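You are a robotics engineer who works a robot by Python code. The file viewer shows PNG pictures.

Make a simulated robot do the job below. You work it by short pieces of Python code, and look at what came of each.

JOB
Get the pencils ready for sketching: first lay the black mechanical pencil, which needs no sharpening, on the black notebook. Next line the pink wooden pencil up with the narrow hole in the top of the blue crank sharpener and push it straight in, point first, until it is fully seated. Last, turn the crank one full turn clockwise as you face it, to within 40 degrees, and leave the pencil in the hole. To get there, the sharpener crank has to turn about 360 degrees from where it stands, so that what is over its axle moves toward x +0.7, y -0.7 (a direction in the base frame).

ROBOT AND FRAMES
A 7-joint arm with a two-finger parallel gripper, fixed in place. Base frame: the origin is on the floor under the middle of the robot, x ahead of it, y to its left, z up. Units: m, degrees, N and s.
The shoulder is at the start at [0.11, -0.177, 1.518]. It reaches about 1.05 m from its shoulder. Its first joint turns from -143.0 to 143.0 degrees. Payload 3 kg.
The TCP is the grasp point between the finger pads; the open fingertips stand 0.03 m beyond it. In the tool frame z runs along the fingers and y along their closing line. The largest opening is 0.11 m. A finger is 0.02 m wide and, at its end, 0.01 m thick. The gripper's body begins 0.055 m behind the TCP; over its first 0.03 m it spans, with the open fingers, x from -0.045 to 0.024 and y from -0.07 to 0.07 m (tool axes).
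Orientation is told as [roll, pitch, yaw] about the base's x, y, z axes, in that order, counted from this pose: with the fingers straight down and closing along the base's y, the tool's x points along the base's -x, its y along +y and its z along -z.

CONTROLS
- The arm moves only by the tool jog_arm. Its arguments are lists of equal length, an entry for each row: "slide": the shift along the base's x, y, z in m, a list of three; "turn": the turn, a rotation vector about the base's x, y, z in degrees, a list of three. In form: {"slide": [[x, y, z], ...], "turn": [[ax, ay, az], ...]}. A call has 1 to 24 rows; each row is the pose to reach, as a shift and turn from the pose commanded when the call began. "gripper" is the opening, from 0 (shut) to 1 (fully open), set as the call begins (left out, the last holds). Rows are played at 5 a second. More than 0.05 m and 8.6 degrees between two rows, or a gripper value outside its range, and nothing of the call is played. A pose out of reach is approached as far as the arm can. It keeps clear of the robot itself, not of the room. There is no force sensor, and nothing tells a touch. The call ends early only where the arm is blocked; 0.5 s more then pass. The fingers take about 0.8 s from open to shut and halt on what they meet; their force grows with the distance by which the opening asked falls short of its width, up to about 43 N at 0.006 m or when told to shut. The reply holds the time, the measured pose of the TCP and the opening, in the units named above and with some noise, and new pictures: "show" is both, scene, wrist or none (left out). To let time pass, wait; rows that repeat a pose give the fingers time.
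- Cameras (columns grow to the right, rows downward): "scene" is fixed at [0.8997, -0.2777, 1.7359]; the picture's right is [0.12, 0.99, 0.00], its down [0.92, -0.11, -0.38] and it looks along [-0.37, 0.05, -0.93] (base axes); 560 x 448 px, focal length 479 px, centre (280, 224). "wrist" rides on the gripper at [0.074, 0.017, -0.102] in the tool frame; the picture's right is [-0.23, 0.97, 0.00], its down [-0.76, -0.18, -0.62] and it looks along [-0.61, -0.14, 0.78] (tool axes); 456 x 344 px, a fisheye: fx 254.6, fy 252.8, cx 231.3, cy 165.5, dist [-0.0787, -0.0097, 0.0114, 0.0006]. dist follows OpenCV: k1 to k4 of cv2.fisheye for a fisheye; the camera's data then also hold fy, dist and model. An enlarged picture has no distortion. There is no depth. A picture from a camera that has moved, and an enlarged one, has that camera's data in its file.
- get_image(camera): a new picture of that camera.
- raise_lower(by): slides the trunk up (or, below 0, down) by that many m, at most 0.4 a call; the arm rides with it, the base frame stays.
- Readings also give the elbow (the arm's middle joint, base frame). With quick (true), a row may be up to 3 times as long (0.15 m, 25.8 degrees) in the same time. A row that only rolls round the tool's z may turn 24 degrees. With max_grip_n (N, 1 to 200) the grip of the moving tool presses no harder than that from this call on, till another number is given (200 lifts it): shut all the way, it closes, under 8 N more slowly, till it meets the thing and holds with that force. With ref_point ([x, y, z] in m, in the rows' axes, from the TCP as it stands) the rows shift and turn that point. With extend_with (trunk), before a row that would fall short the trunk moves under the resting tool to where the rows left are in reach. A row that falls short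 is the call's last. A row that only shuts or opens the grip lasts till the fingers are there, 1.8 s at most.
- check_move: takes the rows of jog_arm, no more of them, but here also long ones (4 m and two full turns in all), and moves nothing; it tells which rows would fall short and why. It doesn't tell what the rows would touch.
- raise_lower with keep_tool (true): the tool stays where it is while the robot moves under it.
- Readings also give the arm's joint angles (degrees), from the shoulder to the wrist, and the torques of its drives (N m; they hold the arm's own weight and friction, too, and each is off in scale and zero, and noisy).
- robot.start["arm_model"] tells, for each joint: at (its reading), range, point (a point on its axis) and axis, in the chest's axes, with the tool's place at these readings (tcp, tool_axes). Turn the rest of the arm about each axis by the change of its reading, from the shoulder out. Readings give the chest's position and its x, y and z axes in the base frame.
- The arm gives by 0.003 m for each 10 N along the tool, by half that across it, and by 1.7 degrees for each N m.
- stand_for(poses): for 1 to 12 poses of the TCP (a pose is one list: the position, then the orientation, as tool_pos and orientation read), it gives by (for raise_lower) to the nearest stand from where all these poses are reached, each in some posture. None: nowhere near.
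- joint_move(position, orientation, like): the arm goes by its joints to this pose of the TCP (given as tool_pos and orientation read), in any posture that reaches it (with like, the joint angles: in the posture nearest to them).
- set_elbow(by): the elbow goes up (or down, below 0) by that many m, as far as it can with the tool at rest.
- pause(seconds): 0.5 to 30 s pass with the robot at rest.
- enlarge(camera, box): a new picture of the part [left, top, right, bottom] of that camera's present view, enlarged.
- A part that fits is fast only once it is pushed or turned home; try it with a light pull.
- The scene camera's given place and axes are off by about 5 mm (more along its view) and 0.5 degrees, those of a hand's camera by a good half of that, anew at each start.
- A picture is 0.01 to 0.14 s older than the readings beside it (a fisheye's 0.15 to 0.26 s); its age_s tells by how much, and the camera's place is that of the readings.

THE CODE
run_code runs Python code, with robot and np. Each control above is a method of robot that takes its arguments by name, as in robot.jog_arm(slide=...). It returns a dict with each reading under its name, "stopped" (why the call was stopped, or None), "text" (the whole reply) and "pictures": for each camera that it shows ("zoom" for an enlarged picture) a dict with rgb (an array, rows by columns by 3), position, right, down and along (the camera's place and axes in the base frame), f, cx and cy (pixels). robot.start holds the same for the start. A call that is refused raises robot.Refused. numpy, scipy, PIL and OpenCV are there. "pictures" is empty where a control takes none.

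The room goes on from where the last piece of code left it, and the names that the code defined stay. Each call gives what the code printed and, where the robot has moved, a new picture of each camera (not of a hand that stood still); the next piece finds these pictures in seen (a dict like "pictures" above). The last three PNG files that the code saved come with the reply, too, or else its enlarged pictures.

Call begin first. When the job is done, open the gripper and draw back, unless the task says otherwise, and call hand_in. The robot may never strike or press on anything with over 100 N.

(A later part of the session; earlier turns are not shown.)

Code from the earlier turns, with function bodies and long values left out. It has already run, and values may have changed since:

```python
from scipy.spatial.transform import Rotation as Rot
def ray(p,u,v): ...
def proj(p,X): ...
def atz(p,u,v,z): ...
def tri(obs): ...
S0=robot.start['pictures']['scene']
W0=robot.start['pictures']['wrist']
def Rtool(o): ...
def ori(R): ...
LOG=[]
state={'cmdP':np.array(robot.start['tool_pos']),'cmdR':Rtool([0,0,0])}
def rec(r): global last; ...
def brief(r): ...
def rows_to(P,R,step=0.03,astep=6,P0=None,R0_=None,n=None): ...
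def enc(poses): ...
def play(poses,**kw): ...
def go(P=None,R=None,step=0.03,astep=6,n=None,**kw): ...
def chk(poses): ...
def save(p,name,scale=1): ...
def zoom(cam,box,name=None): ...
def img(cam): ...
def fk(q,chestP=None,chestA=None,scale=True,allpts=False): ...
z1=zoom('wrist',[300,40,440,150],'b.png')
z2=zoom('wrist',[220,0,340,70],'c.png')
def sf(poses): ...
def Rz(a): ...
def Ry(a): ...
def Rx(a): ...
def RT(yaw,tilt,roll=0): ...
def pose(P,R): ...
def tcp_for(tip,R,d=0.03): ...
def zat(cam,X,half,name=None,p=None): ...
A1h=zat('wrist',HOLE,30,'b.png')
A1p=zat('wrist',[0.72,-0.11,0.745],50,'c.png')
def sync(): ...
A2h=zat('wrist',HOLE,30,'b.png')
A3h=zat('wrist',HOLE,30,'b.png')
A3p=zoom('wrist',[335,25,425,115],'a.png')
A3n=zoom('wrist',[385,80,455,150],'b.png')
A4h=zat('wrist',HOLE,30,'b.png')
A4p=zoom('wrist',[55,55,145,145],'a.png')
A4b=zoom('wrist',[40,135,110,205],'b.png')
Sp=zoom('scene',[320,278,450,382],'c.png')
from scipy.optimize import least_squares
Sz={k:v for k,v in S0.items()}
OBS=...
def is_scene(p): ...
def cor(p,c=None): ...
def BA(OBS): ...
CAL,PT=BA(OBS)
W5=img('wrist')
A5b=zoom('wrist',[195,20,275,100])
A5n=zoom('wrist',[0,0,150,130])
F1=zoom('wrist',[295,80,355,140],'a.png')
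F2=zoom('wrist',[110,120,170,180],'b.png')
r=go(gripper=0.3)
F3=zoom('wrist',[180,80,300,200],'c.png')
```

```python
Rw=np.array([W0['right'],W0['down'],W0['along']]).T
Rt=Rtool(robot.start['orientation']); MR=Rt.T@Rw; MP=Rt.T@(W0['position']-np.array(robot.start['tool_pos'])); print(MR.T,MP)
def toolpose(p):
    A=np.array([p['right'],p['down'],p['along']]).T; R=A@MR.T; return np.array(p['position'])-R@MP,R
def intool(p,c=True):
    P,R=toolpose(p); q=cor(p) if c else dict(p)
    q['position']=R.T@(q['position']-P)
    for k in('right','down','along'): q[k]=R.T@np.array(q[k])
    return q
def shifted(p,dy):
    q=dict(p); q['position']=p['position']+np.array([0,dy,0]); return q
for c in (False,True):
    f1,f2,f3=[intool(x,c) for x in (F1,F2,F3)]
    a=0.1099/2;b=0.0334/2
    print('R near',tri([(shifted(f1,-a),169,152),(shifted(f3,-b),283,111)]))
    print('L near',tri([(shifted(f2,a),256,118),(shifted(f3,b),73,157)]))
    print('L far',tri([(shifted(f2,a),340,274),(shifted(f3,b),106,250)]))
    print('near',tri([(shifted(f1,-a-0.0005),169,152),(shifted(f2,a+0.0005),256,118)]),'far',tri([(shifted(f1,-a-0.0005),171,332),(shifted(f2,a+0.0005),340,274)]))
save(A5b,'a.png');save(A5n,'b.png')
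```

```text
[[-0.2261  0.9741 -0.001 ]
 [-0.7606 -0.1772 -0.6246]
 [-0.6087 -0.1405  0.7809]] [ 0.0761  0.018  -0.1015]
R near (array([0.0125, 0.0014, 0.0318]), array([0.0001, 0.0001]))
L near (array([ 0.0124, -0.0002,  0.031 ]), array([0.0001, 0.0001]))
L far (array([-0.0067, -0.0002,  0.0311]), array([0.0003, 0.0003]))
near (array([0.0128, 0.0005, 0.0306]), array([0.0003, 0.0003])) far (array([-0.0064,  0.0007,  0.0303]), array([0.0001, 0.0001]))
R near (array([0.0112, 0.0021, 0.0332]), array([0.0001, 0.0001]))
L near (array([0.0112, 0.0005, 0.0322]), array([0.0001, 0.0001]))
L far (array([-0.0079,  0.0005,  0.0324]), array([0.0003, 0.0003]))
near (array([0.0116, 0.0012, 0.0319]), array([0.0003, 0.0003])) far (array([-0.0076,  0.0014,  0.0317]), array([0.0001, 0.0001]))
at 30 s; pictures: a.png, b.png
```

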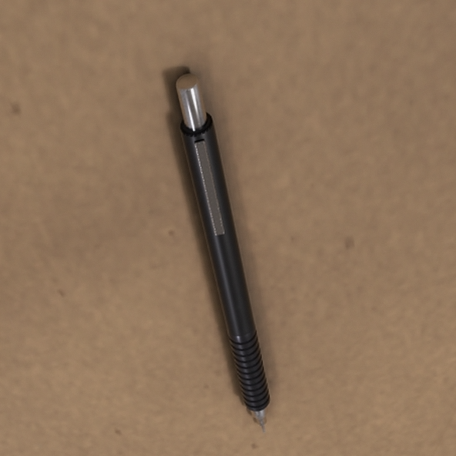

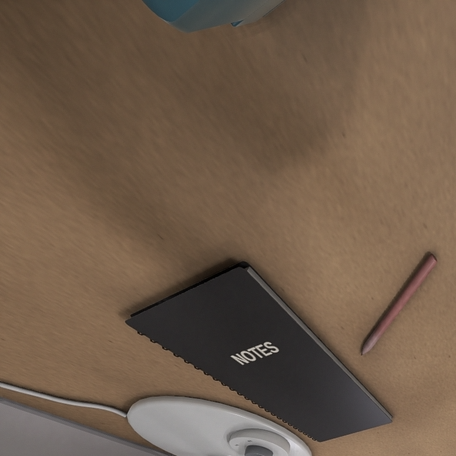

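```python
Ps=[];Os=[];Cs=[];As=[]
for i in range(12):
    r=robot.pause(seconds=0.5); p=img('wrist'); Ps.append(r['tool_pos']);Os.append(r['orientation']);Cs.append(p['position']);As.append(np.array([p['right'],p['down'],p['along']]).T)
Ps,Os,Cs,As=map(np.array,(Ps,Os,Cs,As))
print(Ps.mean(0),Ps.std(0),Os.mean(0),Os.std(0),Cs.std(0),As.std(0).max())
Rt=Rtool(Os.mean(0)); print((Rt.T@As.mean(0)).T, Rt.T@(Cs.mean(0)-Ps.mean(0)))
print(robot.get_image(camera='wrist').keys())
```

```text
[ 0.6616 -0.1013  0.9793] [0. 0. 0.] [  0.2 -28.   42. ] [0. 0. 0.] [0. 0. 0.] 9.242113755342792e-05
[[-0.2279  0.9737  0.0015]
 [-0.7619 -0.1774 -0.6229]
 [-0.6063 -0.1432  0.7822]] [ 0.0723  0.0199 -0.1038]
dict_keys(['stopped', 'text', 'taken', 'pictures'])
at 36 s; pictures: scene, wrist
```

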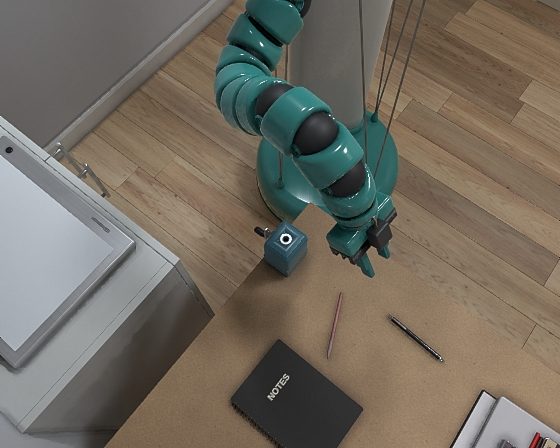

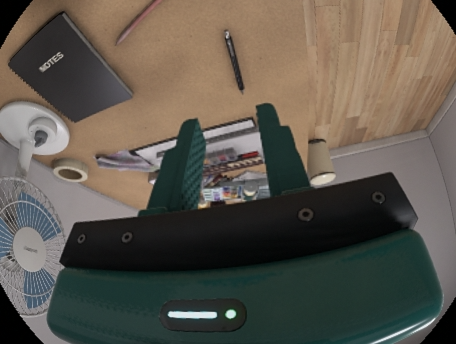

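```python
MP=np.array([0.074,0.017,-0.102])
MR=Rot.from_matrix([MR,Rt.T@As.mean(0)]).mean().as_matrix()
def meas():
    return toolpose(img('wrist'))
def sync():
    r=rec(robot.pause(seconds=0.5)); P,R=meas(); state['cmdP']=P; state['cmdR']=R; print('sync',P,ori(R),'read',r['tool_pos'],r['orientation']); return r
Sn=zoom('scene',[225,330,370,446],'a.png')
A5m=zoom('wrist',[0,5,140,130],'b.png')
OBS['bend'].append((A5b,187,81));OBS['btip'].append((A5b,263,430));OBS['ptip'].append((A5n,362,353));OBS['pend'].append((A5n,431,257))
CAL,PT=BA(OBS)
sync()
```

```text
hole [ 0.5709 -0.2339  0.8598] [0.2 0.8 0.4 0.1 0.3 0.3]
ptip [ 0.7946 -0.1779  0.7503] [0.7 0.8 1.5 0.2 1.3]
pend [ 0.6656 -0.1281  0.7516] [1.  1.7 0.5 0.2 0.7 1.7]
bend [ 0.7216 -0.0418  0.753 ] [1.  0.2 2.3 1.5 0.3]
btip [0.8318 0.0536 0.754 ] [0.8 0.  0.6]
wrist [0.0018 0.0002 0.0013] [-0.0778 -0.2903  0.2749] scene [-0.0011 -0.0031  0.0007] [ 0.1728 -0.432   0.0482]
sd [[0.0003 0.0003 0.0016]
 [0.001  0.0005 0.0021]
 [0.0006 0.0005 0.0021]
 [0.0008 0.0008 0.0022]
 [0.0014 0.0014 0.0025]]
sync [ 0.6601 -0.0989  0.9816] [  0.166  -27.9232  41.9449] read [0.6616, -0.1013, 0.9793] [0.2, -28.0, 42.0]
at 36 s; pictures: scene, wrist, a.png, b.png
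```

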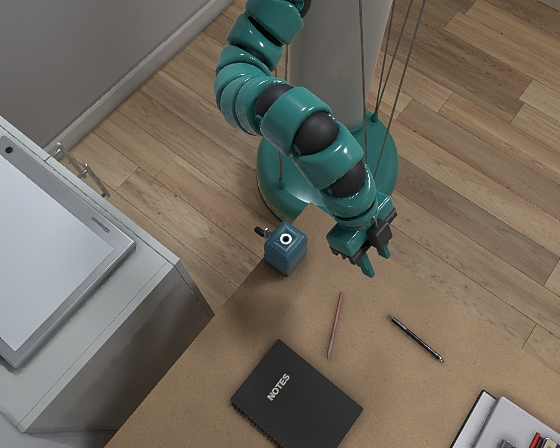

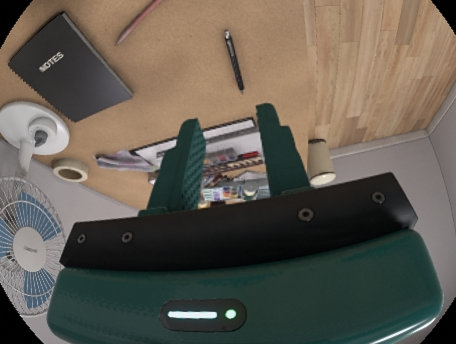

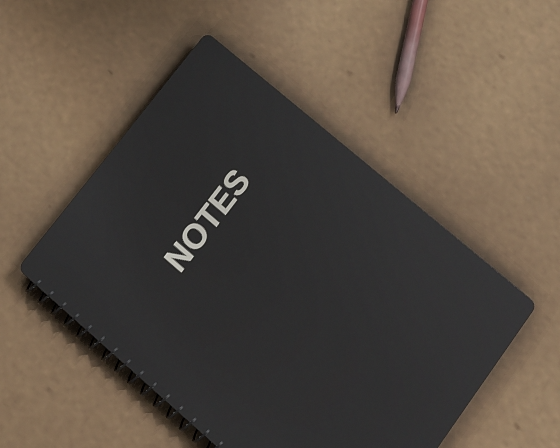

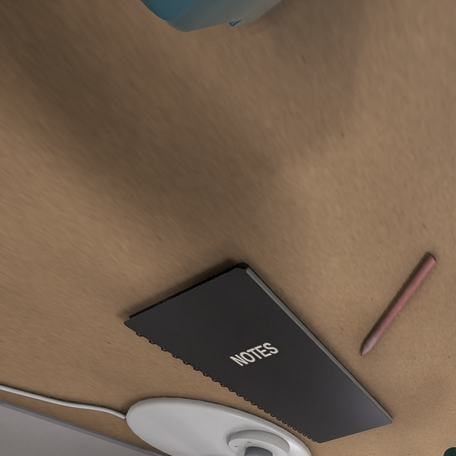

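```python
def T(obs): return tri([(cor(p),u,v) for p,u,v in obs])
n1=T([(Sn,206,33),(A5m,244,267)]);n3=T([(Sn,20,270),(A5m,123,322)]);n2=T([(Sn,536,305),(A5m,394,421),(A3n,227,274)])
print(n1,n2,n3,(n2[0]+n3[0])/2)
print('fan base',atz(cor(W5),35,125,0.765),'hub ray',ray(W5,25,248))
BC=(PT['bend']+PT['btip'])/2; d=PT['btip']-PT['bend']; byaw=np.degrees(np.arctan2(d[1],d[0])); print(BC,byaw,np.linalg.norm(d))
RB=RT(byaw,28)
go([0.73,-0.03,0.98],RB)
r=rec(robot.raise_lower(by=-0.10)); brief(r); sync()
chk([(tcp_for([BC[0],BC[1],0.755],RB),RB)])
```

```text
(array([ 0.7439, -0.2691,  0.7579]), array([0.0015, 0.0015])) (array([ 0.8938, -0.1241,  0.7584]), array([0.0007, 0.0022, 0.0016])) (array([ 0.8471, -0.3761,  0.7586]), array([0.0002, 0.0002])) [ 0.8705 -0.2501  0.7585]
fan base [ 1.0191 -0.332   0.765 ] hub ray (array([ 0.5652, -0.1637,  1.0358]), array([ 0.9507, -0.3067, -0.0458]))
[0.7767 0.0059 0.7535] 40.89313678120806 0.14579984997467002
t 37.6 P [0.7292, -0.0313, 0.9785] O [-0.1, -28.2, 41.3] g 0.0334 q [-29.9, 13.0, 26.4, 21.2, 57.4, -32.8, -13.6] elb [0.4632, -0.1933, 1.1056] chest z 1.3422  
t 39.3 P [0.7292, -0.0315, 0.8801] O [-0.3, -28.4, 41.3] g 0.0334 q [-31.7, 12.8, 27.9, 20.9, 59.2, -32.4, -13.6] elb [0.4605, -0.1968, 1.0131] chest z 1.2415  
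sync [ 0.7282 -0.0296  0.878 ] [ -0.1793 -28.1811  41.411 ] read [0.7294, -0.0314, 0.8797] [-0.2, -28.4, 41.3]
every row is in reach
at 40 s; pictures: scene, wrist
```

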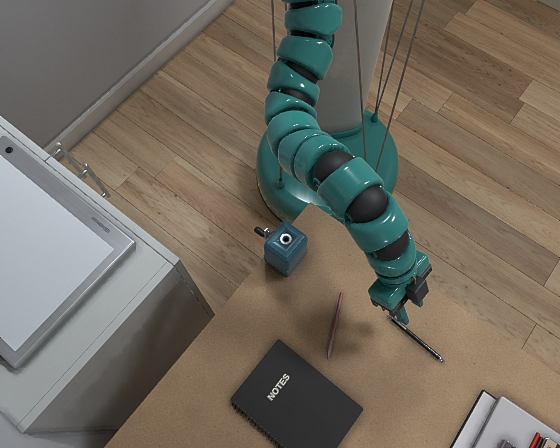

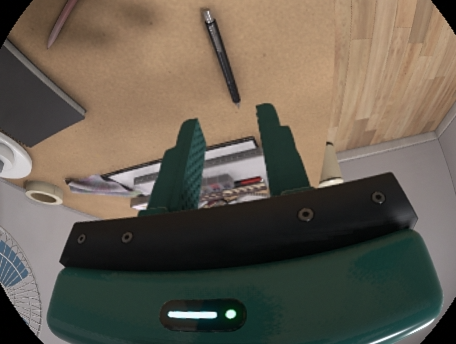

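```python
A6b=zoom('wrist',[170,0,280,110],'a.png')
for tilt in (28,33):
  for yaw in (20,5):
    B=RT(yaw,tilt); print(tilt,yaw); chk([(tcp_for([0.858,-0.245,0.80],B),B),(tcp_for([0.858,-0.245,0.765],B),B)])
go(tcp_for([BC[0],BC[1],0.795],RB),RB); sync()
A7b=zoom('wrist',[160,10,300,170],'b.png')
S7=zat('scene',BC,45,'c.png')
```

```text
28 20
every row is in reach
28 5
every row is in reach
33 20
every row is in reach
33 5
every row is in reach
t 40.9 P [0.7666, -0.0045, 0.8223] O [0.3, -27.7, 40.1] g 0.0334 q [-39.1, 14.7, 24.9, 15.1, 47.8, -29.0, -23.2] elb [0.4782, -0.1423, 0.9918] chest z 1.2415  
sync [ 0.7665 -0.0029  0.8222] [  0.0934 -27.7061  40.3012] read [0.7666, -0.004, 0.8226] [0.0, -27.9, 40.3]
at 41 s; pictures: scene, wrist, a.png, b.png, c.png
```

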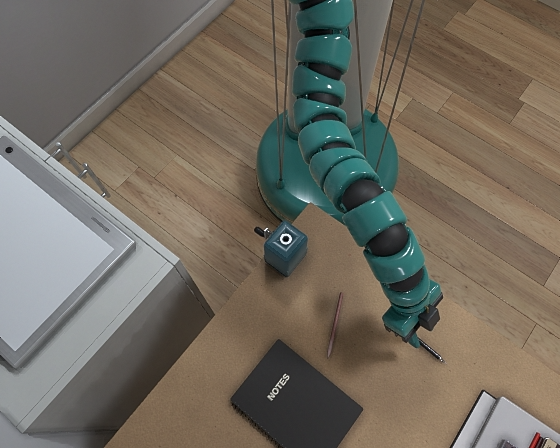

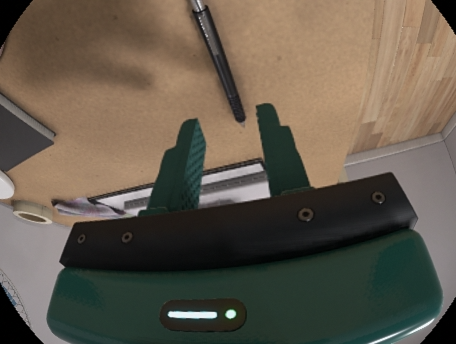

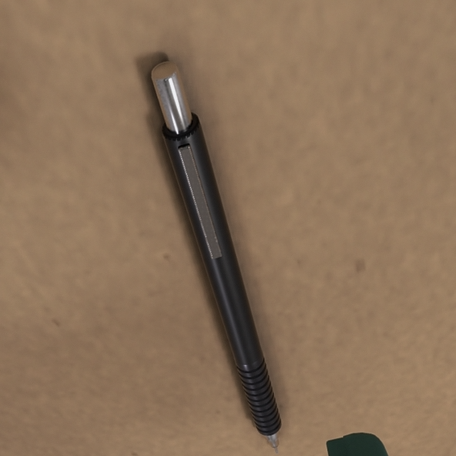

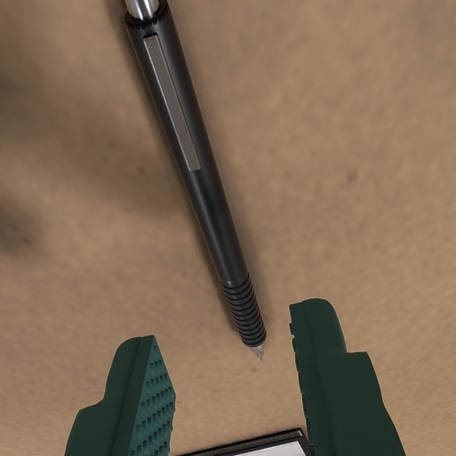

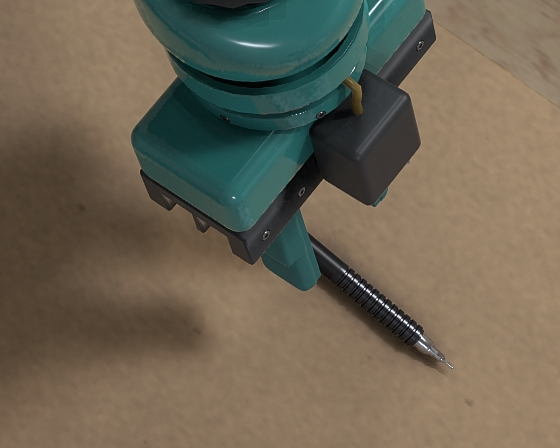

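```python
sp=T([(A5b,350,243),(A6b,360,265),(A7b,352,175)]);print(sp,proj(cor(Sp),sp[0]),proj(cor(A4b),sp[0]))
print(T([(A5b,220,234),(A6b,216,257),(A7b,195,169),(Sp,369,219),(A4b,284,224)]))
OBS['bend'].append((A6b,164,72));OBS['btip']+= [(A6b,277,452),(A7b,262,360)]
OBS['clip']=[(A5b,220,234),(A6b,216,257),(A7b,195,169),(Sp,369,219),(A4b,284,224)]
OBS['speck']=[(A5b,350,243),(A6b,360,265),(A7b,352,175),(Sp,457,196),(A4b,121,346)]
CAL,PT=BA(OBS)
def fingers():
    f1,f2=[intool(x) for x in (F1,F2)]; a=0.1099/2
    print('near',tri([(shifted(f1,-a-0.0005),169,152),(shifted(f2,a+0.0005),256,118)]),'far',tri([(shifted(f1,-a-0.0005),171,332),(shifted(f2,a+0.0005),340,274)]))
fingers()
```

```text
(array([0.7441, 0.0308, 0.7546]), array([0.0008, 0.001 , 0.0002])) [452.4368 185.4128] [325.4099 293.0195]
(array([ 0.7554, -0.0115,  0.7595]), array([0.0007, 0.0012, 0.0013, 0.0016, 0.0006]))
hole [ 0.571  -0.2343  0.8631] [1.3 1.2 1.3 1.5 1.6 0.8]
ptip [ 0.7926 -0.1752  0.7514] [0.6 1.  3.5 0.9 3.1]
pend [ 0.6642 -0.1276  0.7534] [0.4 5.6 0.7 0.7 1.7 5.1]
bend [ 0.7199 -0.041   0.7557] [8.8 0.7 2.9 1.7 1.1 4. ]
btip [0.8278 0.0548 0.755 ] [8.8 0.3 1.  1.  2.3]
clip [ 0.7533 -0.0127  0.7654] [ 1.4  1.2  2.9  0.8 10.3]
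speck [0.7474 0.0284 0.7654] [ 9.   6.9  4.7  1.  48.4]
wrist [-0.0018  0.0051  0.0071] [0.937  0.8108 0.0258] scene [-0.0006 -0.0047  0.0049] [ 0.1013 -0.462  -0.4114]
sd [[0.0003 0.0003 0.0016]
 [0.001  0.0005 0.002 ]
 [0.0005 0.0005 0.0021]
 [0.0007 0.0007 0.0021]
 [0.0013 0.0011 0.002 ]
 [0.0009 0.0008 0.002 ]
 [0.0009 0.0011 0.0021]]
near (array([ 0.0047, -0.0015,  0.0338]), array([0.0004, 0.0004])) far (array([-0.0145, -0.0012,  0.0338]), array([0.0001, 0.0001]))
at 41 s; pictures: none, as the robot has not moved
```

```python
OBS['speck']=[(A5b,350,243),(A6b,360,265),(A7b,352,175)]
def fing(c):
    out=[]
    fs=[]
    for p in (F1,F2):
        P,R=toolpose(p); q=cor(p,c); q['position']=R.T@(q['position']-P)
        for k in('right','down','along'): q[k]=R.T@np.array(q[k])
        fs.append(q)
    a=0.1099/2+0.0005
    n=tri([(shifted(fs[0],-a),169,152),(shifted(fs[1],a),256,118)])[0];f=tri([(shifted(fs[0],-a),171,332),(shifted(fs[1],a),340,274)])[0]
    return (n+f)/2
def BA2(OBS):
    # every wrist pose gets its own small error
    names=list(OBS); X0=np.concatenate([tri(OBS[n])[0] for n in names]); nx=len(X0)
    keys=[]
    def key(p): return tuple(np.round(p['position'],3))
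    def idx(p):
        for i,k in enumerate(keys):
            if np.linalg.norm(np.array(k)-p['position'])<0.002: return i
        keys.append(tuple(p['position'])); return len(keys)-1
    for n in names:
        for p,u,v in OBS[n]:
            if not is_scene(p): idx(p)
    def res(x,show=False):
        c=x[:12]; E=x[12+nx:].reshape(-1,6)
        out=[c[:3]/0.003,c[3:6]/np.radians(0.3),c[6:9]/np.array([0.005,0.005,0.008]),c[9:]/np.radians(0.5),(E[:,:3]/0.0008).ravel(),(E[:,3:]/np.radians(0.15)).ravel(),(fing(c)-[0,0,0.0305])/np.array([0.0005,0.0005,0.001])]
        for i,n in enumerate(names):
            X=x[12+3*i:15+3*i]; e=[]
            for p,u,v in OBS[n]:
                cc=c.copy()
                if not is_scene(p): cc[:6]+=E[idx(p)]
                q=cor(p,cc); o,d=ray(q,u,v); w=X-o; D=np.linalg.norm(w)
                err=w-d*(w@d); s=0.0005 if is_scene(p) else 0.0004
                out.append(err/s); e.append(np.linalg.norm(err)*1000)
            if show: print(n,X,np.round(e,1))
        if show: print(np.c_[E[:,:3]*1000,np.degrees(E[:,3:])].round(2))
        return np.concatenate(out)
    s=least_squares(res,np.r_[np.zeros(12),X0,np.zeros(6*len(keys))],loss='soft_l1',f_scale=2,x_scale=0.001); res(s.x,True)
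    print('wrist',s.x[:3],np.degrees(s.x[3:6]),'scene',s.x[6:9],np.degrees(s.x[9:12]),'fing',fing(s.x[:12]))
    return s.x[:12],{n:s.x[12+3*i:15+3*i] for i,n in enumerate(names)}
CAL,PT=BA2(OBS)
```

```text
hole [ 0.5711 -0.2341  0.8597] [0.1 0.3 0.  0.1 0.2 0.3]
ptip [ 0.7966 -0.1768  0.7487] [0.3 0.5 0.8 0.5 1.1]
pend [ 0.6666 -0.1275  0.7491] [1.7 1.1 1.1 0.1 0.3 1.5]
bend [ 0.7228 -0.0398  0.7506] [1.  0.1 0.6 0.7 0.2 0.3]
btip [0.8341 0.0571 0.7512] [0.5 0.2 0.3 0.2 0.1]
clip [ 0.757  -0.0101  0.7577] [0.3 0.1 0.2 0.6 0.2]
speck [0.7528 0.0405 0.7412] [0.3 0.2 0.1]
[[ 0.09 -0.19  0.17  0.03 -0.03 -0.01]
 [ 0.3   0.09  0.96 -0.   -0.1  -0.13]
 [ 0.04 -0.06 -0.01  0.01  0.01 -0.  ]
 [-0.29  0.27 -0.27  0.08  0.16 -0.  ]
 [-0.49 -0.61  0.22 -0.01 -0.    0.2 ]
 [ 1.2   0.23 -0.76 -0.05  0.03 -0.02]
 [-0.21  0.35 -0.19 -0.08 -0.08  0.04]
 [-0.27 -0.02 -0.06  0.   -0.01 -0.01]]
wrist [0.0015 0.0005 0.001 ] [-0.0668 -0.2183  0.13  ] scene [-0.0016 -0.0045 -0.0073] [ 0.0829 -0.4132 -0.0421] fing [-0.      0.      0.0304]
at 41 s; pictures: none, as the robot has not moved
```

```python
BC=(PT['bend']+PT['btip'])/2; d=PT['btip']-PT['bend']; byaw=np.degrees(np.arctan2(d[1],d[0])); bd=Rz(byaw)[:,0]; print(BC,byaw)
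RB=RT(byaw,28)
CORN=np.array([0.0096,0,0.0305])
def tcp_c(c,R): return np.array(c)-R@CORN
cg=BC-0.003*bd; 
go(tcp_c([cg[0],cg[1],0.760],RB),RB,step=0.015); sync(); print('want',tcp_c([cg[0],cg[1],0.760],RB))
A8=zoom('wrist',[170,50,290,170],'a.png')
S8=zat('scene',BC,37,'b.png')
```

```text
[0.7785 0.0087 0.7509] 41.02772676016809
t 42.5 P [0.7724, 0.0005, 0.7892] O [-0.2, -28.0, 41.5] g 0.0334 q [-39.3, 14.9, 23.1, 13.5, 45.2, -27.1, -27.5] elb [0.4779, -0.1315, 0.9777] chest z 1.2415  
sync [0.7714 0.0019 0.7907] [ -0.0363 -27.9713  41.443 ] read [0.7724, 0.0008, 0.7893] [-0.2, -28.0, 41.5]
want [0.7718 0.0029 0.7914]
at 43 s; pictures: scene, wrist, a.png, b.png
```

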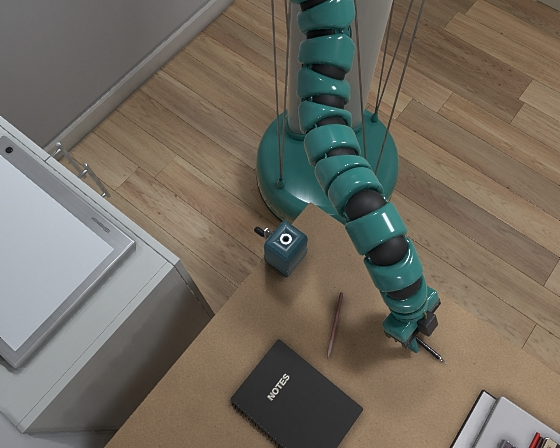

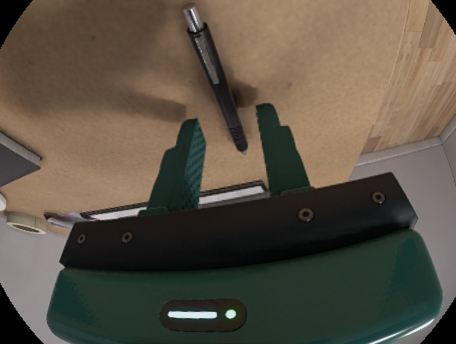

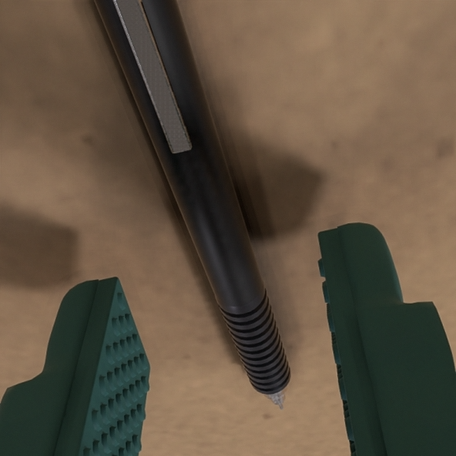

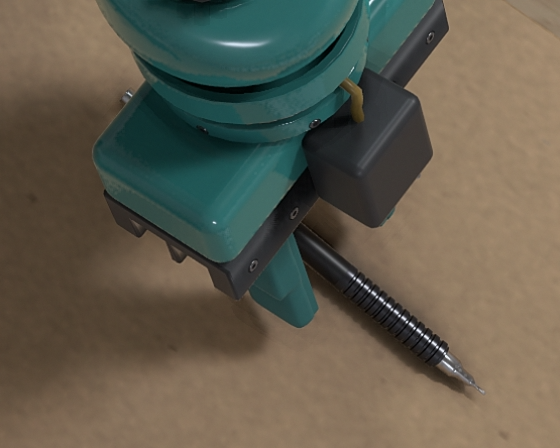

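```python
print(proj(cor(A8),PT['clip']),proj(cor(A8),PT['btip']))
go(tcp_c([cg[0],cg[1],0.751],RB),RB,step=0.005); sync(); print('want',tcp_c([cg[0],cg[1],0.751],RB))
A9=zoom('wrist',[170,50,290,170],'a.png')
```

```text
[179.8927 146.8126] [280.2763 404.0664]
t 43.8 P [0.7732, 0.0018, 0.7828] O [0.0, -28.0, 40.9] g 0.0334 q [-39.6, 15.0, 22.8, 13.1, 44.5, -26.7, -27.6] elb [0.4745, -0.1271, 0.9783] chest z 1.2415  
sync [0.7716 0.0046 0.7831] [  0.0329 -27.9538  40.8677] read [0.7731, 0.0019, 0.7829] [0.0, -28.0, 40.9]
want [0.7718 0.0029 0.7824]
at 44 s; pictures: scene, wrist, a.png
```

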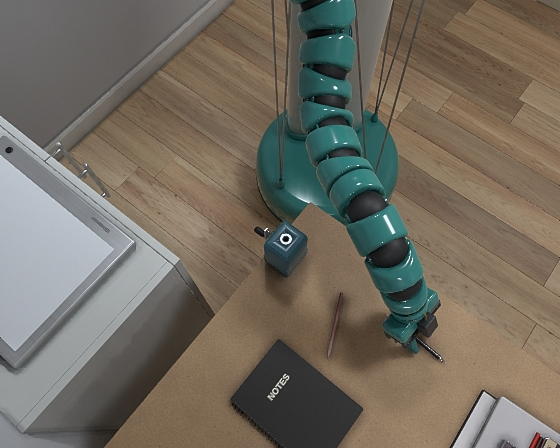

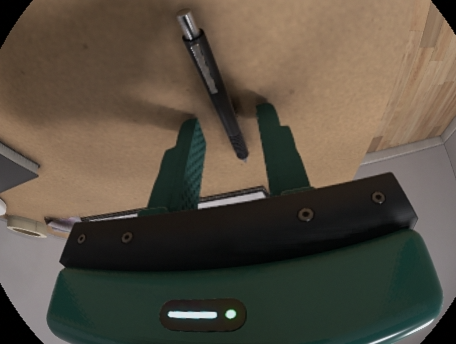

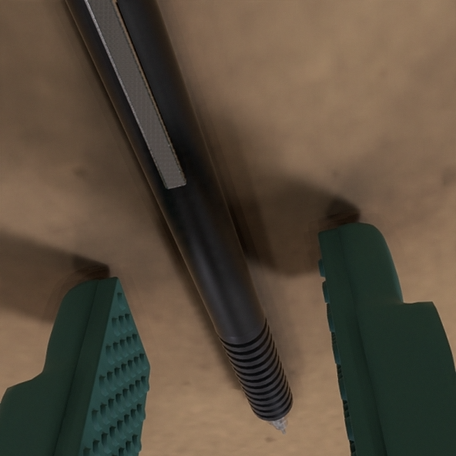

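```python
go(state['cmdP']+[0,0,-0.003],n=1)
A10=zoom('wrist',[170,50,290,170],'a.png')
go(gripper=0,max_grip_n=20); r=sync(); print(r['grip_width'])
A11=zoom('wrist',[170,50,290,170],'b.png')
```

```text
t 44.6 P [0.773, 0.0027, 0.7818] O [0.0, -28.0, 41.0] g 0.0334 q [-39.5, 14.9, 22.7, 13.1, 44.5, -26.6, -27.6] elb [0.4768, -0.1259, 0.9723] chest z 1.2415  
t 46.8 P [0.7728, 0.0032, 0.7819] O [-0.1, -28.1, 41.1] g 0.0077 q [-39.5, 14.9, 22.7, 13.1, 44.4, -26.6, -27.6] elb [0.4741, -0.1266, 0.9758] chest z 1.2415  
sync [0.773  0.0041 0.7818] [ -0.0455 -28.2043  40.9948] read [0.7728, 0.0032, 0.7818] [-0.2, -28.3, 41.0]
0.0077
at 47 s; pictures: scene, wrist, a.png, b.png
```

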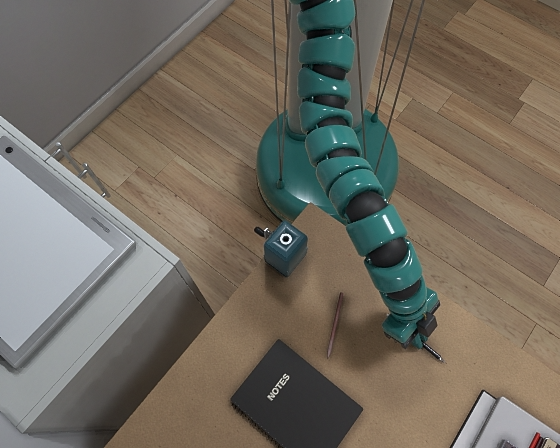

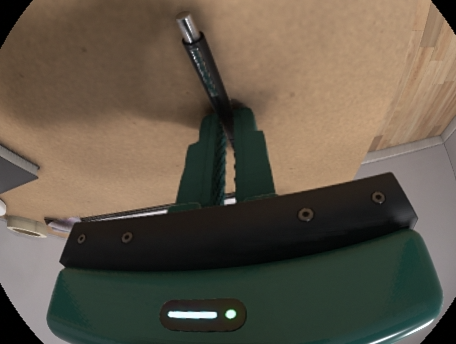

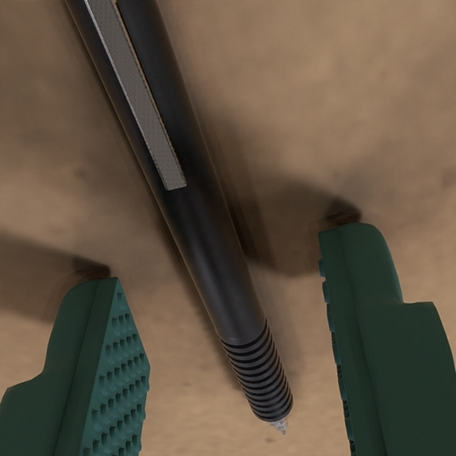

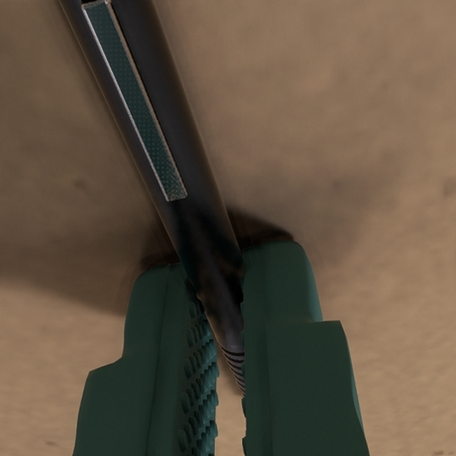

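```python
for l in LOG[-7:]: print(l['tool_pos'],l['joint torques'])
ZG=state['cmdP'][2]
go(state['cmdP']+[0,0,0.025],step=0.008); r=sync(); print(r['grip_width'],r['joint torques'])
A12=zoom('wrist',[170,50,290,170],'a.png')
```

```text
[0.7724, 0.0005, 0.7892] [-1.06, 13.84, 5.82, 5.02, 0.68, 0.32, -0.06]
[0.7724, 0.0008, 0.7893] [-0.9, 15.15, 6.38, 3.41, 0.49, 0.35, -0.12]
[0.7732, 0.0018, 0.7828] [-0.99, 14.77, 6.33, 2.9, 0.41, 0.35, -0.11]
[0.7731, 0.0019, 0.7829] [-0.69, 15.17, 6.29, 3.48, 0.51, 0.34, -0.14]
[0.773, 0.0027, 0.7818] [-0.35, 11.72, 5.19, 0.45, 0.17, 0.14, -0.2]
[0.7728, 0.0032, 0.7819] [-0.79, 8.94, 6.02, -1.26, 0.2, -1.35, -0.1]
[0.7728, 0.0032, 0.7818] [-1.22, 10.7, 5.05, 0.3, 0.52, -0.97, -0.11]
t 48.3 P [0.7735, 0.0008, 0.8043] O [-0.2, -28.2, 41.0] g 0.0077 q [-38.9, 15.0, 23.3, 14.2, 45.1, -27.8, -25.7] elb [0.478, -0.1287, 0.9857] chest z 1.2415  
sync [0.7735 0.0036 0.8046] [ -0.003  -28.1152  40.9778] read [0.7736, 0.0012, 0.8041] [-0.1, -28.1, 41.0]
0.0077 [-0.8, 15.51, 6.26, 3.78, 0.52, 0.38, -0.15]
at 49 s; pictures: scene, wrist, a.png
```

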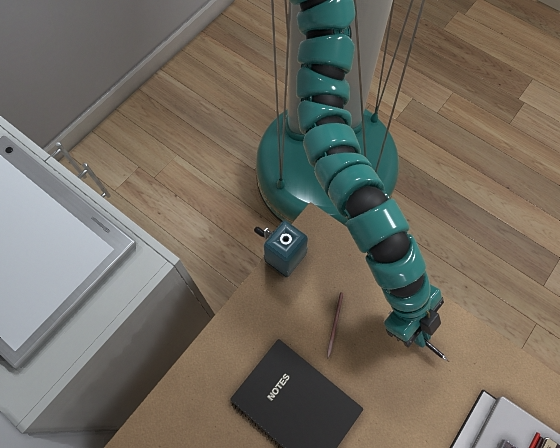

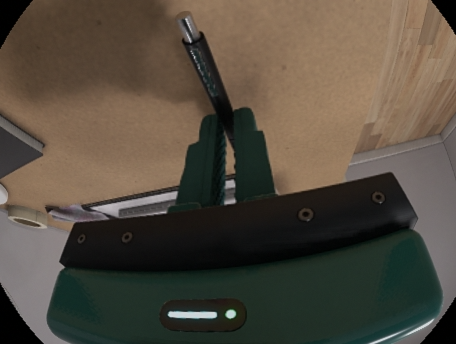

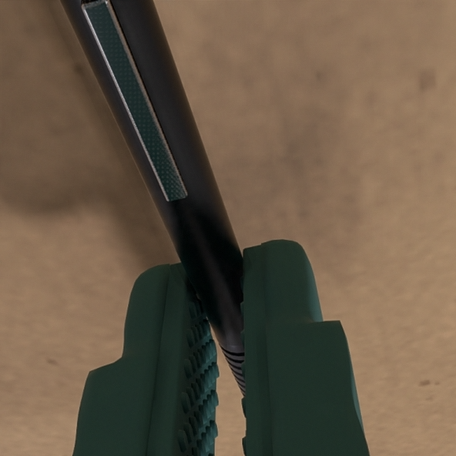

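```python
RP=RT(22,28)
Pp=tcp_c([0.861,-0.250,0.80],RP); print(Pp)
chk([(np.array([0.77,-0.01,0.85]),RB),(np.array([Pp[0],Pp[1],0.85]),RP),(np.array([Pp[0],Pp[1],0.79]),RP)])
go([0.77,-0.01,0.85],RB,step=0.02)
go([Pp[0],Pp[1],0.85],RP,step=0.025); r=sync(); print(r['joint torques'])
```

```text
[ 0.8556 -0.2522  0.8314]
every row is in reach
t 49.8 P [0.7689, -0.0124, 0.8493] O [-0.2, -28.1, 41.0] g 0.0077 q [-36.3, 15.1, 24.6, 16.4, 48.1, -30.4, -22.5] elb [0.4817, -0.15, 1.0092] chest z 1.2415  
t 52.5 P [0.8539, -0.2532, 0.8488] O [-0.1, -28.1, 21.9] g 0.0077 q [-20.8, 24.5, 21.7, 4.3, 30.4, -24.7, -44.2] elb [0.5411, -0.2303, 1.0798] chest z 1.24  
sync [ 0.8537 -0.2536  0.8507] [ -0.0722 -27.8861  22.1193] read [0.8541, -0.2532, 0.8486] [-0.1, -28.1, 21.9]
[-0.98, 17.0, 3.28, 4.36, 0.81, 0.32, -0.15]
at 53 s; pictures: scene, wrist
```

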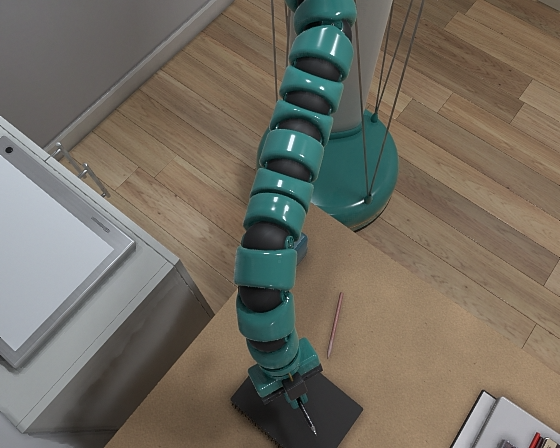

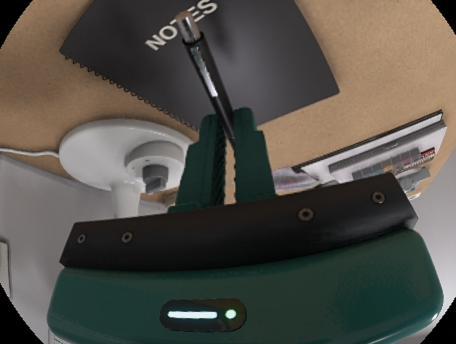

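```python
def tq(n=3):
    a=[]
    for i in range(n):
        r=rec(robot.pause(seconds=0.5)); a.append(r['joint torques'])
    return np.mean(a,0)
def quiet_go(P,R=None,**kw):
    import io,contextlib
    with contextlib.redirect_stdout(io.StringIO()) as f: r=go(P,R,**kw)
    if r['stopped'] or 'short' in r['text'] or 'out of reach' in r['text']: print(r['text'])
    return r
go([Pp[0],Pp[1],0.806],RP,step=0.012); sync()
base=tq(); print(base)
for i in range(10):
    r=quiet_go(state['cmdP']+[0,0,-0.0015],n=1); t=tq(2); P,R=meas()
    print(round(state['cmdP'][2],4),P,r['tool_pos'][2],(t-base).round(2))
    if t[1]-base[1]<-1.3: break
A13=zoom('wrist',[170,50,290,170],'a.png')
```

```text
t 54.2 P [0.8559, -0.2526, 0.8051] O [-0.1, -28.1, 21.9] g 0.0077 q [-15.7, 24.5, 17.8, 2.5, 29.1, -22.0, -46.1] elb [0.5449, -0.2342, 1.0593] chest z 1.24  
sync [ 0.8574 -0.2527  0.8054] [ -0.1059 -27.9442  22.0016] read [0.8562, -0.2526, 0.8054] [-0.1, -28.1, 21.9]
[-0.7767 18.13    2.7333  4.2833  0.7067  0.29   -0.15  ]
0.8039 [ 0.8563 -0.2518  0.8043] 0.8039 [-0.15  0.25  0.07  0.3   0.03  0.04 -0.01]
0.8024 [ 0.8564 -0.2519  0.8027] 0.8018 [-0.15  0.16  0.02  0.03  0.01  0.01  0.  ]
0.8009 [ 0.8569 -0.2505  0.8005] 0.8004 [-0.07  0.2   0.08 -0.    0.01  0.03 -0.01]
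0.7994 [ 0.8579 -0.2504  0.8006] 0.7987 [-0.04  0.24  0.05  0.15  0.02  0.01  0.01]
0.7979 [ 0.8566 -0.2521  0.797 ] 0.7979 [-0.24  0.43  0.06  0.29  0.04  0.06 -0.01]
0.7964 [ 0.8551 -0.2515  0.7965] 0.7976 [-0.03  0.25 -0.06  0.05  0.    0.05  0.01]
0.7949 [ 0.8576 -0.2515  0.7947] 0.795 [-0.04  0.35 -0.24  0.06 -0.01  0.03 -0.02]
0.7934 [ 0.8557 -0.2522  0.7944] 0.794 [ 0.1  -5.72 -0.49 -4.7  -0.38 -1.17  0.  ]
at 68 s; pictures: scene, wrist, a.png
```

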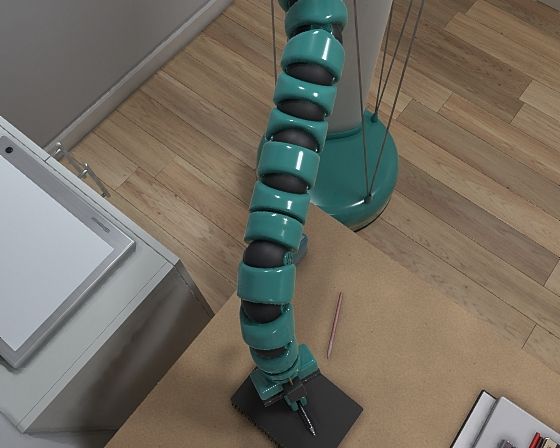

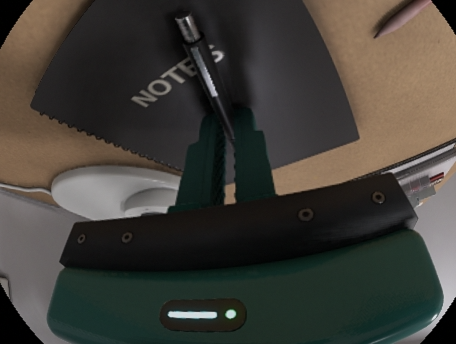

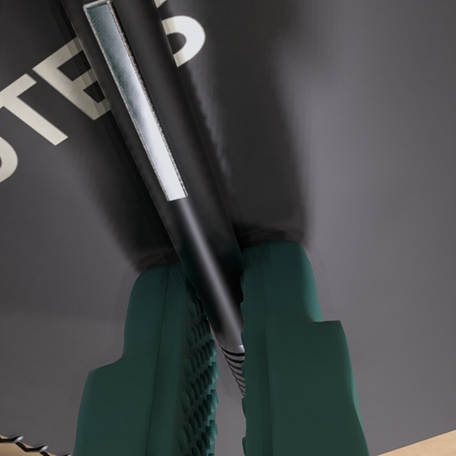

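```python
quiet_go(state['cmdP']+[0,0,0.0012],n=1); print(tq(2)-base)
go(gripper=0.14); go(gripper=0.25); robot.pause(seconds=1)
A14=zoom('wrist',[170,50,290,170],'a.png')
go(state['cmdP']+[0,0,0.02],step=0.007)
go(state['cmdP']+[-0.02,0,0.05],step=0.02); sync()
```

```text
[-0.2233 -2.41   -0.3783 -2.2783 -0.1317 -0.72    0.005 ]
t 70.1 P [0.8572, -0.2519, 0.7939] O [0.0, -28.1, 22.0] g 0.0157 q [-13.9, 24.5, 16.5, 2.1, 29.0, -21.3, -46.6] elb [0.5497, -0.2344, 1.0545] chest z 1.2401  
t 70.9 P [0.857, -0.2515, 0.7949] O [0.0, -28.1, 22.0] g 0.0279 q [-14.8, 25.1, 17.2, 1.4, 28.9, -21.0, -47.7] elb [0.5507, -0.2353, 1.058] chest z 1.2365  
t 72.8 P [0.8558, -0.2532, 0.8136] O [-0.1, -28.2, 21.9] g 0.0279 q [-17.8, 24.9, 19.3, 2.4, 29.6, -22.4, -46.8] elb [0.5467, -0.2274, 1.0633] chest z 1.2365  
t 73.9 P [0.8369, -0.2522, 0.8645] O [0.0, -28.2, 22.0] g 0.0279 q [-29.1, 23.8, 27.7, 5.2, 35.1, -26.4, -44.4] elb [0.5253, -0.2231, 1.0753] chest z 1.232  
sync [ 0.8364 -0.2501  0.8656] [  0.1259 -28.1301  21.9257] read [0.8371, -0.2517, 0.8657] [0.1, -28.1, 22.0]
at 74 s; pictures: scene, wrist, a.png
```

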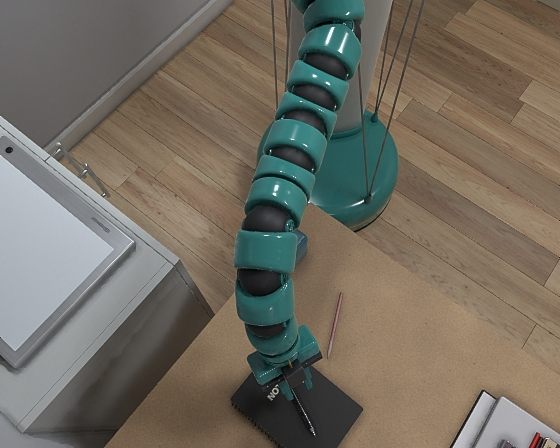

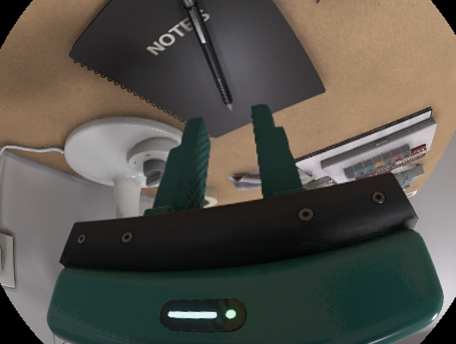

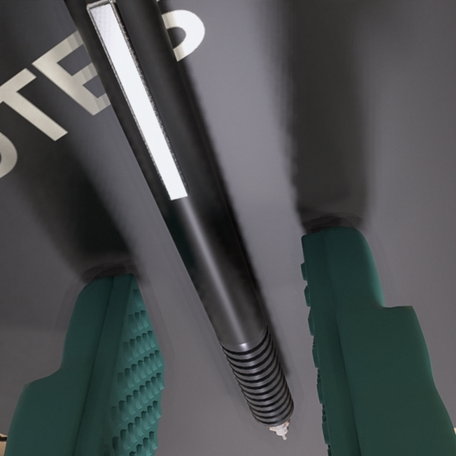

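```python
pd=PT['ptip']-PT['pend']; PL=np.linalg.norm(pd); pyaw=np.degrees(np.arctan2(pd[1],pd[0])); pd=Rz(pyaw)[:,0]; print(PL,pyaw)
AL=22
RG=RT(pyaw+180,-AL)
pc=PT['pend']+0.035*pd
print(pc,sf([pose(tcp_for([pc[0],pc[1],0.752],RG),RG),pose(tcp_for([pc[0],pc[1],0.85],RG),RG)]))
HOLE=PT['hole']
for psi in (30,45,60,75,90,105):
    RI=RT(psi,90-AL)
    print(psi,sf([pose(tcp_for([HOLE[0],HOLE[1],z],RI),RI) for z in (1.0,0.96,0.92,0.89)]))
```

```text
0.13910459569402742 -20.759970314268596
[ 0.6993 -0.1399  0.7491] by: 0.0
30 by: 0.1
45 by: 0.0
60 by: 0.0
75 by: 0.0
90 by: 0.1
105 by: 0.0
at 74 s; pictures: scene, wrist
```

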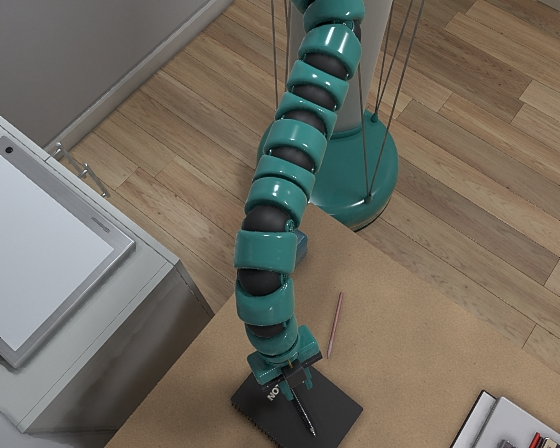

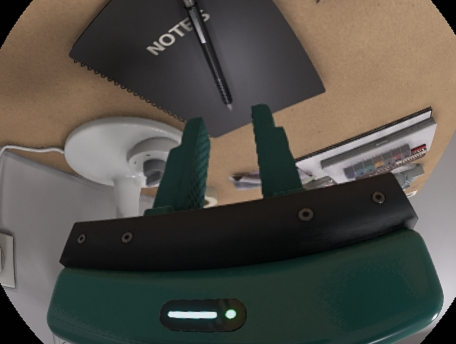

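```python
P1=np.array([0.73,-0.14,0.875])
chk([(P1,RT(pyaw,AL,-45)),(P1,RT(pyaw,AL,-110)),(P1,RT(pyaw,AL,-180))])
go(P1,RT(pyaw,AL,-45))
r=rec(robot.raise_lower(by=0.08,keep_tool=True)); brief(r); sync()
go(P1,RT(pyaw,AL,-110),astep=8); go(P1,RG,astep=8); sync()
chk([(tcp_for([pc[0],pc[1],0.752],RG),RG)])
```

```text
every row is in reach
t 76.2 P [0.7302, -0.1434, 0.874] O [-16.5, -15.5, 26.5] g 0.0279 q [-36.5, 12.5, 32.1, 20.9, 41.8, -36.3, -3.1] elb [0.4562, -0.1963, 1.0221] chest z 1.2338  
t 78.6 P [0.7298, -0.1429, 0.8735] O [-16.2, -15.4, 26.4] g 0.0279 q [-36.7, 10.7, 28.2, 19.3, 34.6, -32.7, -3.8] elb [0.444, -0.1851, 1.0543] chest z 1.3192  
sync [ 0.7306 -0.1415  0.8747] [-16.243  -15.3625  26.4462] read [0.7297, -0.1431, 0.8736] [-16.2, -15.4, 26.4]
t 81.3 P [0.7307, -0.1404, 0.8741] O [-20.6, 7.2, 87.8] g 0.0279 q [-38.0, 10.7, 29.0, 18.9, 36.3, -32.5, -68.7] elb [0.4465, -0.1853, 1.0565] chest z 1.3193  
t 83.5 P [0.7302, -0.1403, 0.8745] O [0.0, 21.7, 159.1] g 0.0279 q [-38.9, 10.6, 29.6, 18.7, 36.9, -32.4, -138.6] elb [0.4438, -0.1872, 1.057] chest z 1.3193  
sync [ 0.7287 -0.1402  0.8744] [ -0.0846  21.8212 158.9552] read [0.7302, -0.1402, 0.8745] [-0.1, 21.7, 158.9]
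every row is in reach
at 84 s; pictures: scene, wrist
```

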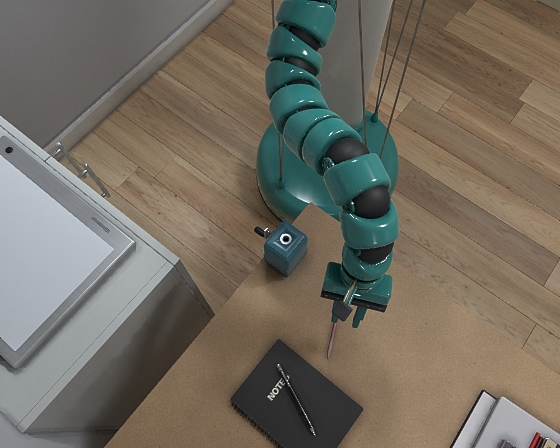

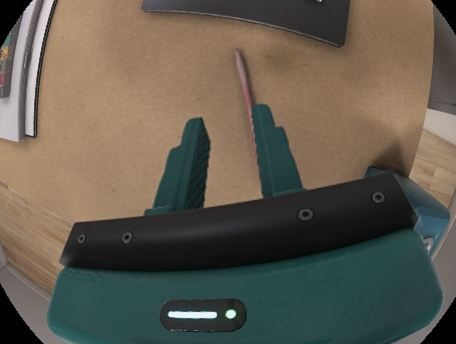

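```python
B1=zoom('wrist',[180,35,320,175])
LC=np.array([-0.0096,0,0.0305])  # low corner of the finger in this grasp
def tcp_l(c,R): return np.array(c)-R@LC
cg=pc-0.004*pd
go(tcp_l([cg[0],cg[1],0.82],RG),RG,step=0.02)
go(tcp_l([cg[0],cg[1],0.78],RG),RG,step=0.015); sync(); print(tcp_l([cg[0],cg[1],0.78],RG))
B2=zoom('wrist',[150,0,320,170],'a.png')
S9=zoom('scene',[255,225,405,345],'b.png')
save(B1,'c.png')
print(proj(cor(B2),PT['ptip']),proj(cor(B2),PT['pend']),proj(cor(B1),PT['ptip']),proj(cor(B1),PT['pend']))
```

```text
t 85.1 P [0.6933, -0.1396, 0.8498] O [0.1, 21.9, 159.4] g 0.0279 q [-34.7, 7.9, 29.2, 21.9, 39.9, -32.9, -131.7] elb [0.4208, -0.2096, 1.0372] chest z 1.3193  
t 86.1 P [0.6941, -0.1408, 0.8102] O [0.1, 21.9, 159.4] g 0.0279 q [-37.6, 7.3, 28.2, 20.1, 37.0, -30.7, -132.8] elb [0.4126, -0.2012, 1.0197] chest z 1.3193  
sync [ 0.6943 -0.1388  0.8129] [  0.1034  22.0242 159.3827] read [0.6938, -0.141, 0.8103] [0.0, 21.9, 159.4]
[ 0.6932 -0.1376  0.8119]
[154.9164  36.9209] [243.8734 458.2192] [174.409   71.1018] [252.7687 466.8585]
at 87 s; pictures: scene, wrist, a.png, b.png, c.png
```

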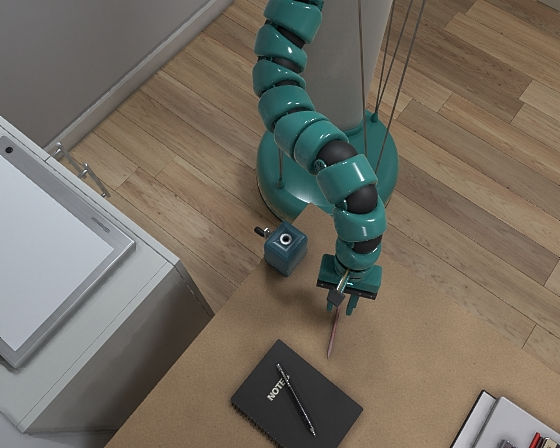

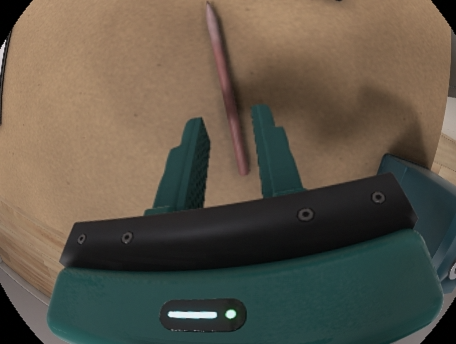

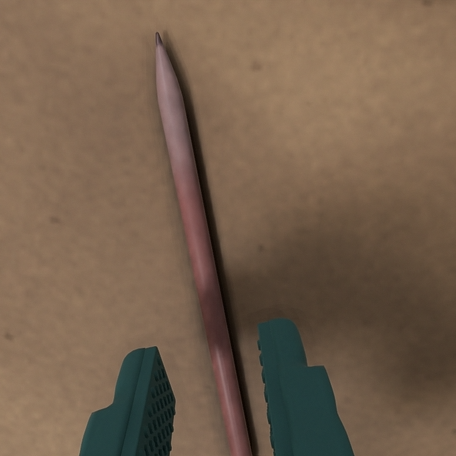

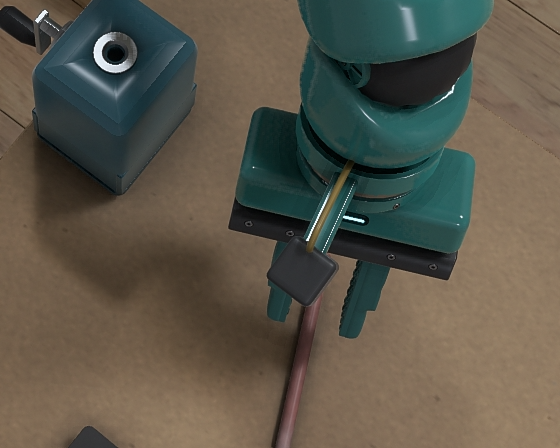

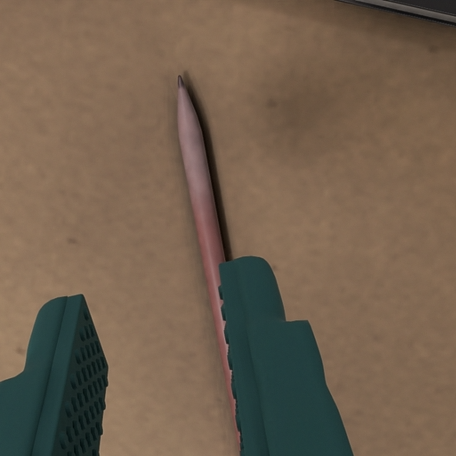

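```python
print(T([(B2,157,32),(B1,180,75),(A4p,78,145),(A3p,172,391),(Sp,32.5,351)]))
a=atz(cor(B2),157,32,0.7530);b=atz(cor(B2),238.5,455,0.7530); print(a,b,np.degrees(np.arctan2(*(a-b)[[1,0]])))
P,R=toolpose(B2); print(R.T@(a-P),R.T@(b-P))
go(tcp_l([cg[0],cg[1],0.760],RG),RG,step=0.008); sync()
B3=zoom('wrist',[170,50,290,170],'a.png')
P,R=toolpose(B3); print(P+R@LC)
```

```text
(array([ 0.7958, -0.1774,  0.7501]), array([0.001 , 0.0014, 0.0017, 0.0014, 0.0012]))
[ 0.7954 -0.1778  0.753 ] [ 0.6697 -0.1273  0.753 ] -21.895380512280965
[0.078  0.0008 0.0961] [-0.0476 -0.0022  0.0453]
t 87.6 P [0.6925, -0.1378, 0.79] O [0.0, 21.9, 159.5] g 0.0279 q [-39.1, 7.0, 27.5, 19.2, 35.4, -29.5, -133.1] elb [0.4088, -0.1952, 1.0053] chest z 1.3193  
sync [ 0.6916 -0.1364  0.7904] [  0.0671  22.0168 159.4309] read [0.6926, -0.1378, 0.79] [0.0, 21.9, 159.5]
[ 0.694  -0.1374  0.7585]
at 88 s; pictures: scene, wrist, a.png
```

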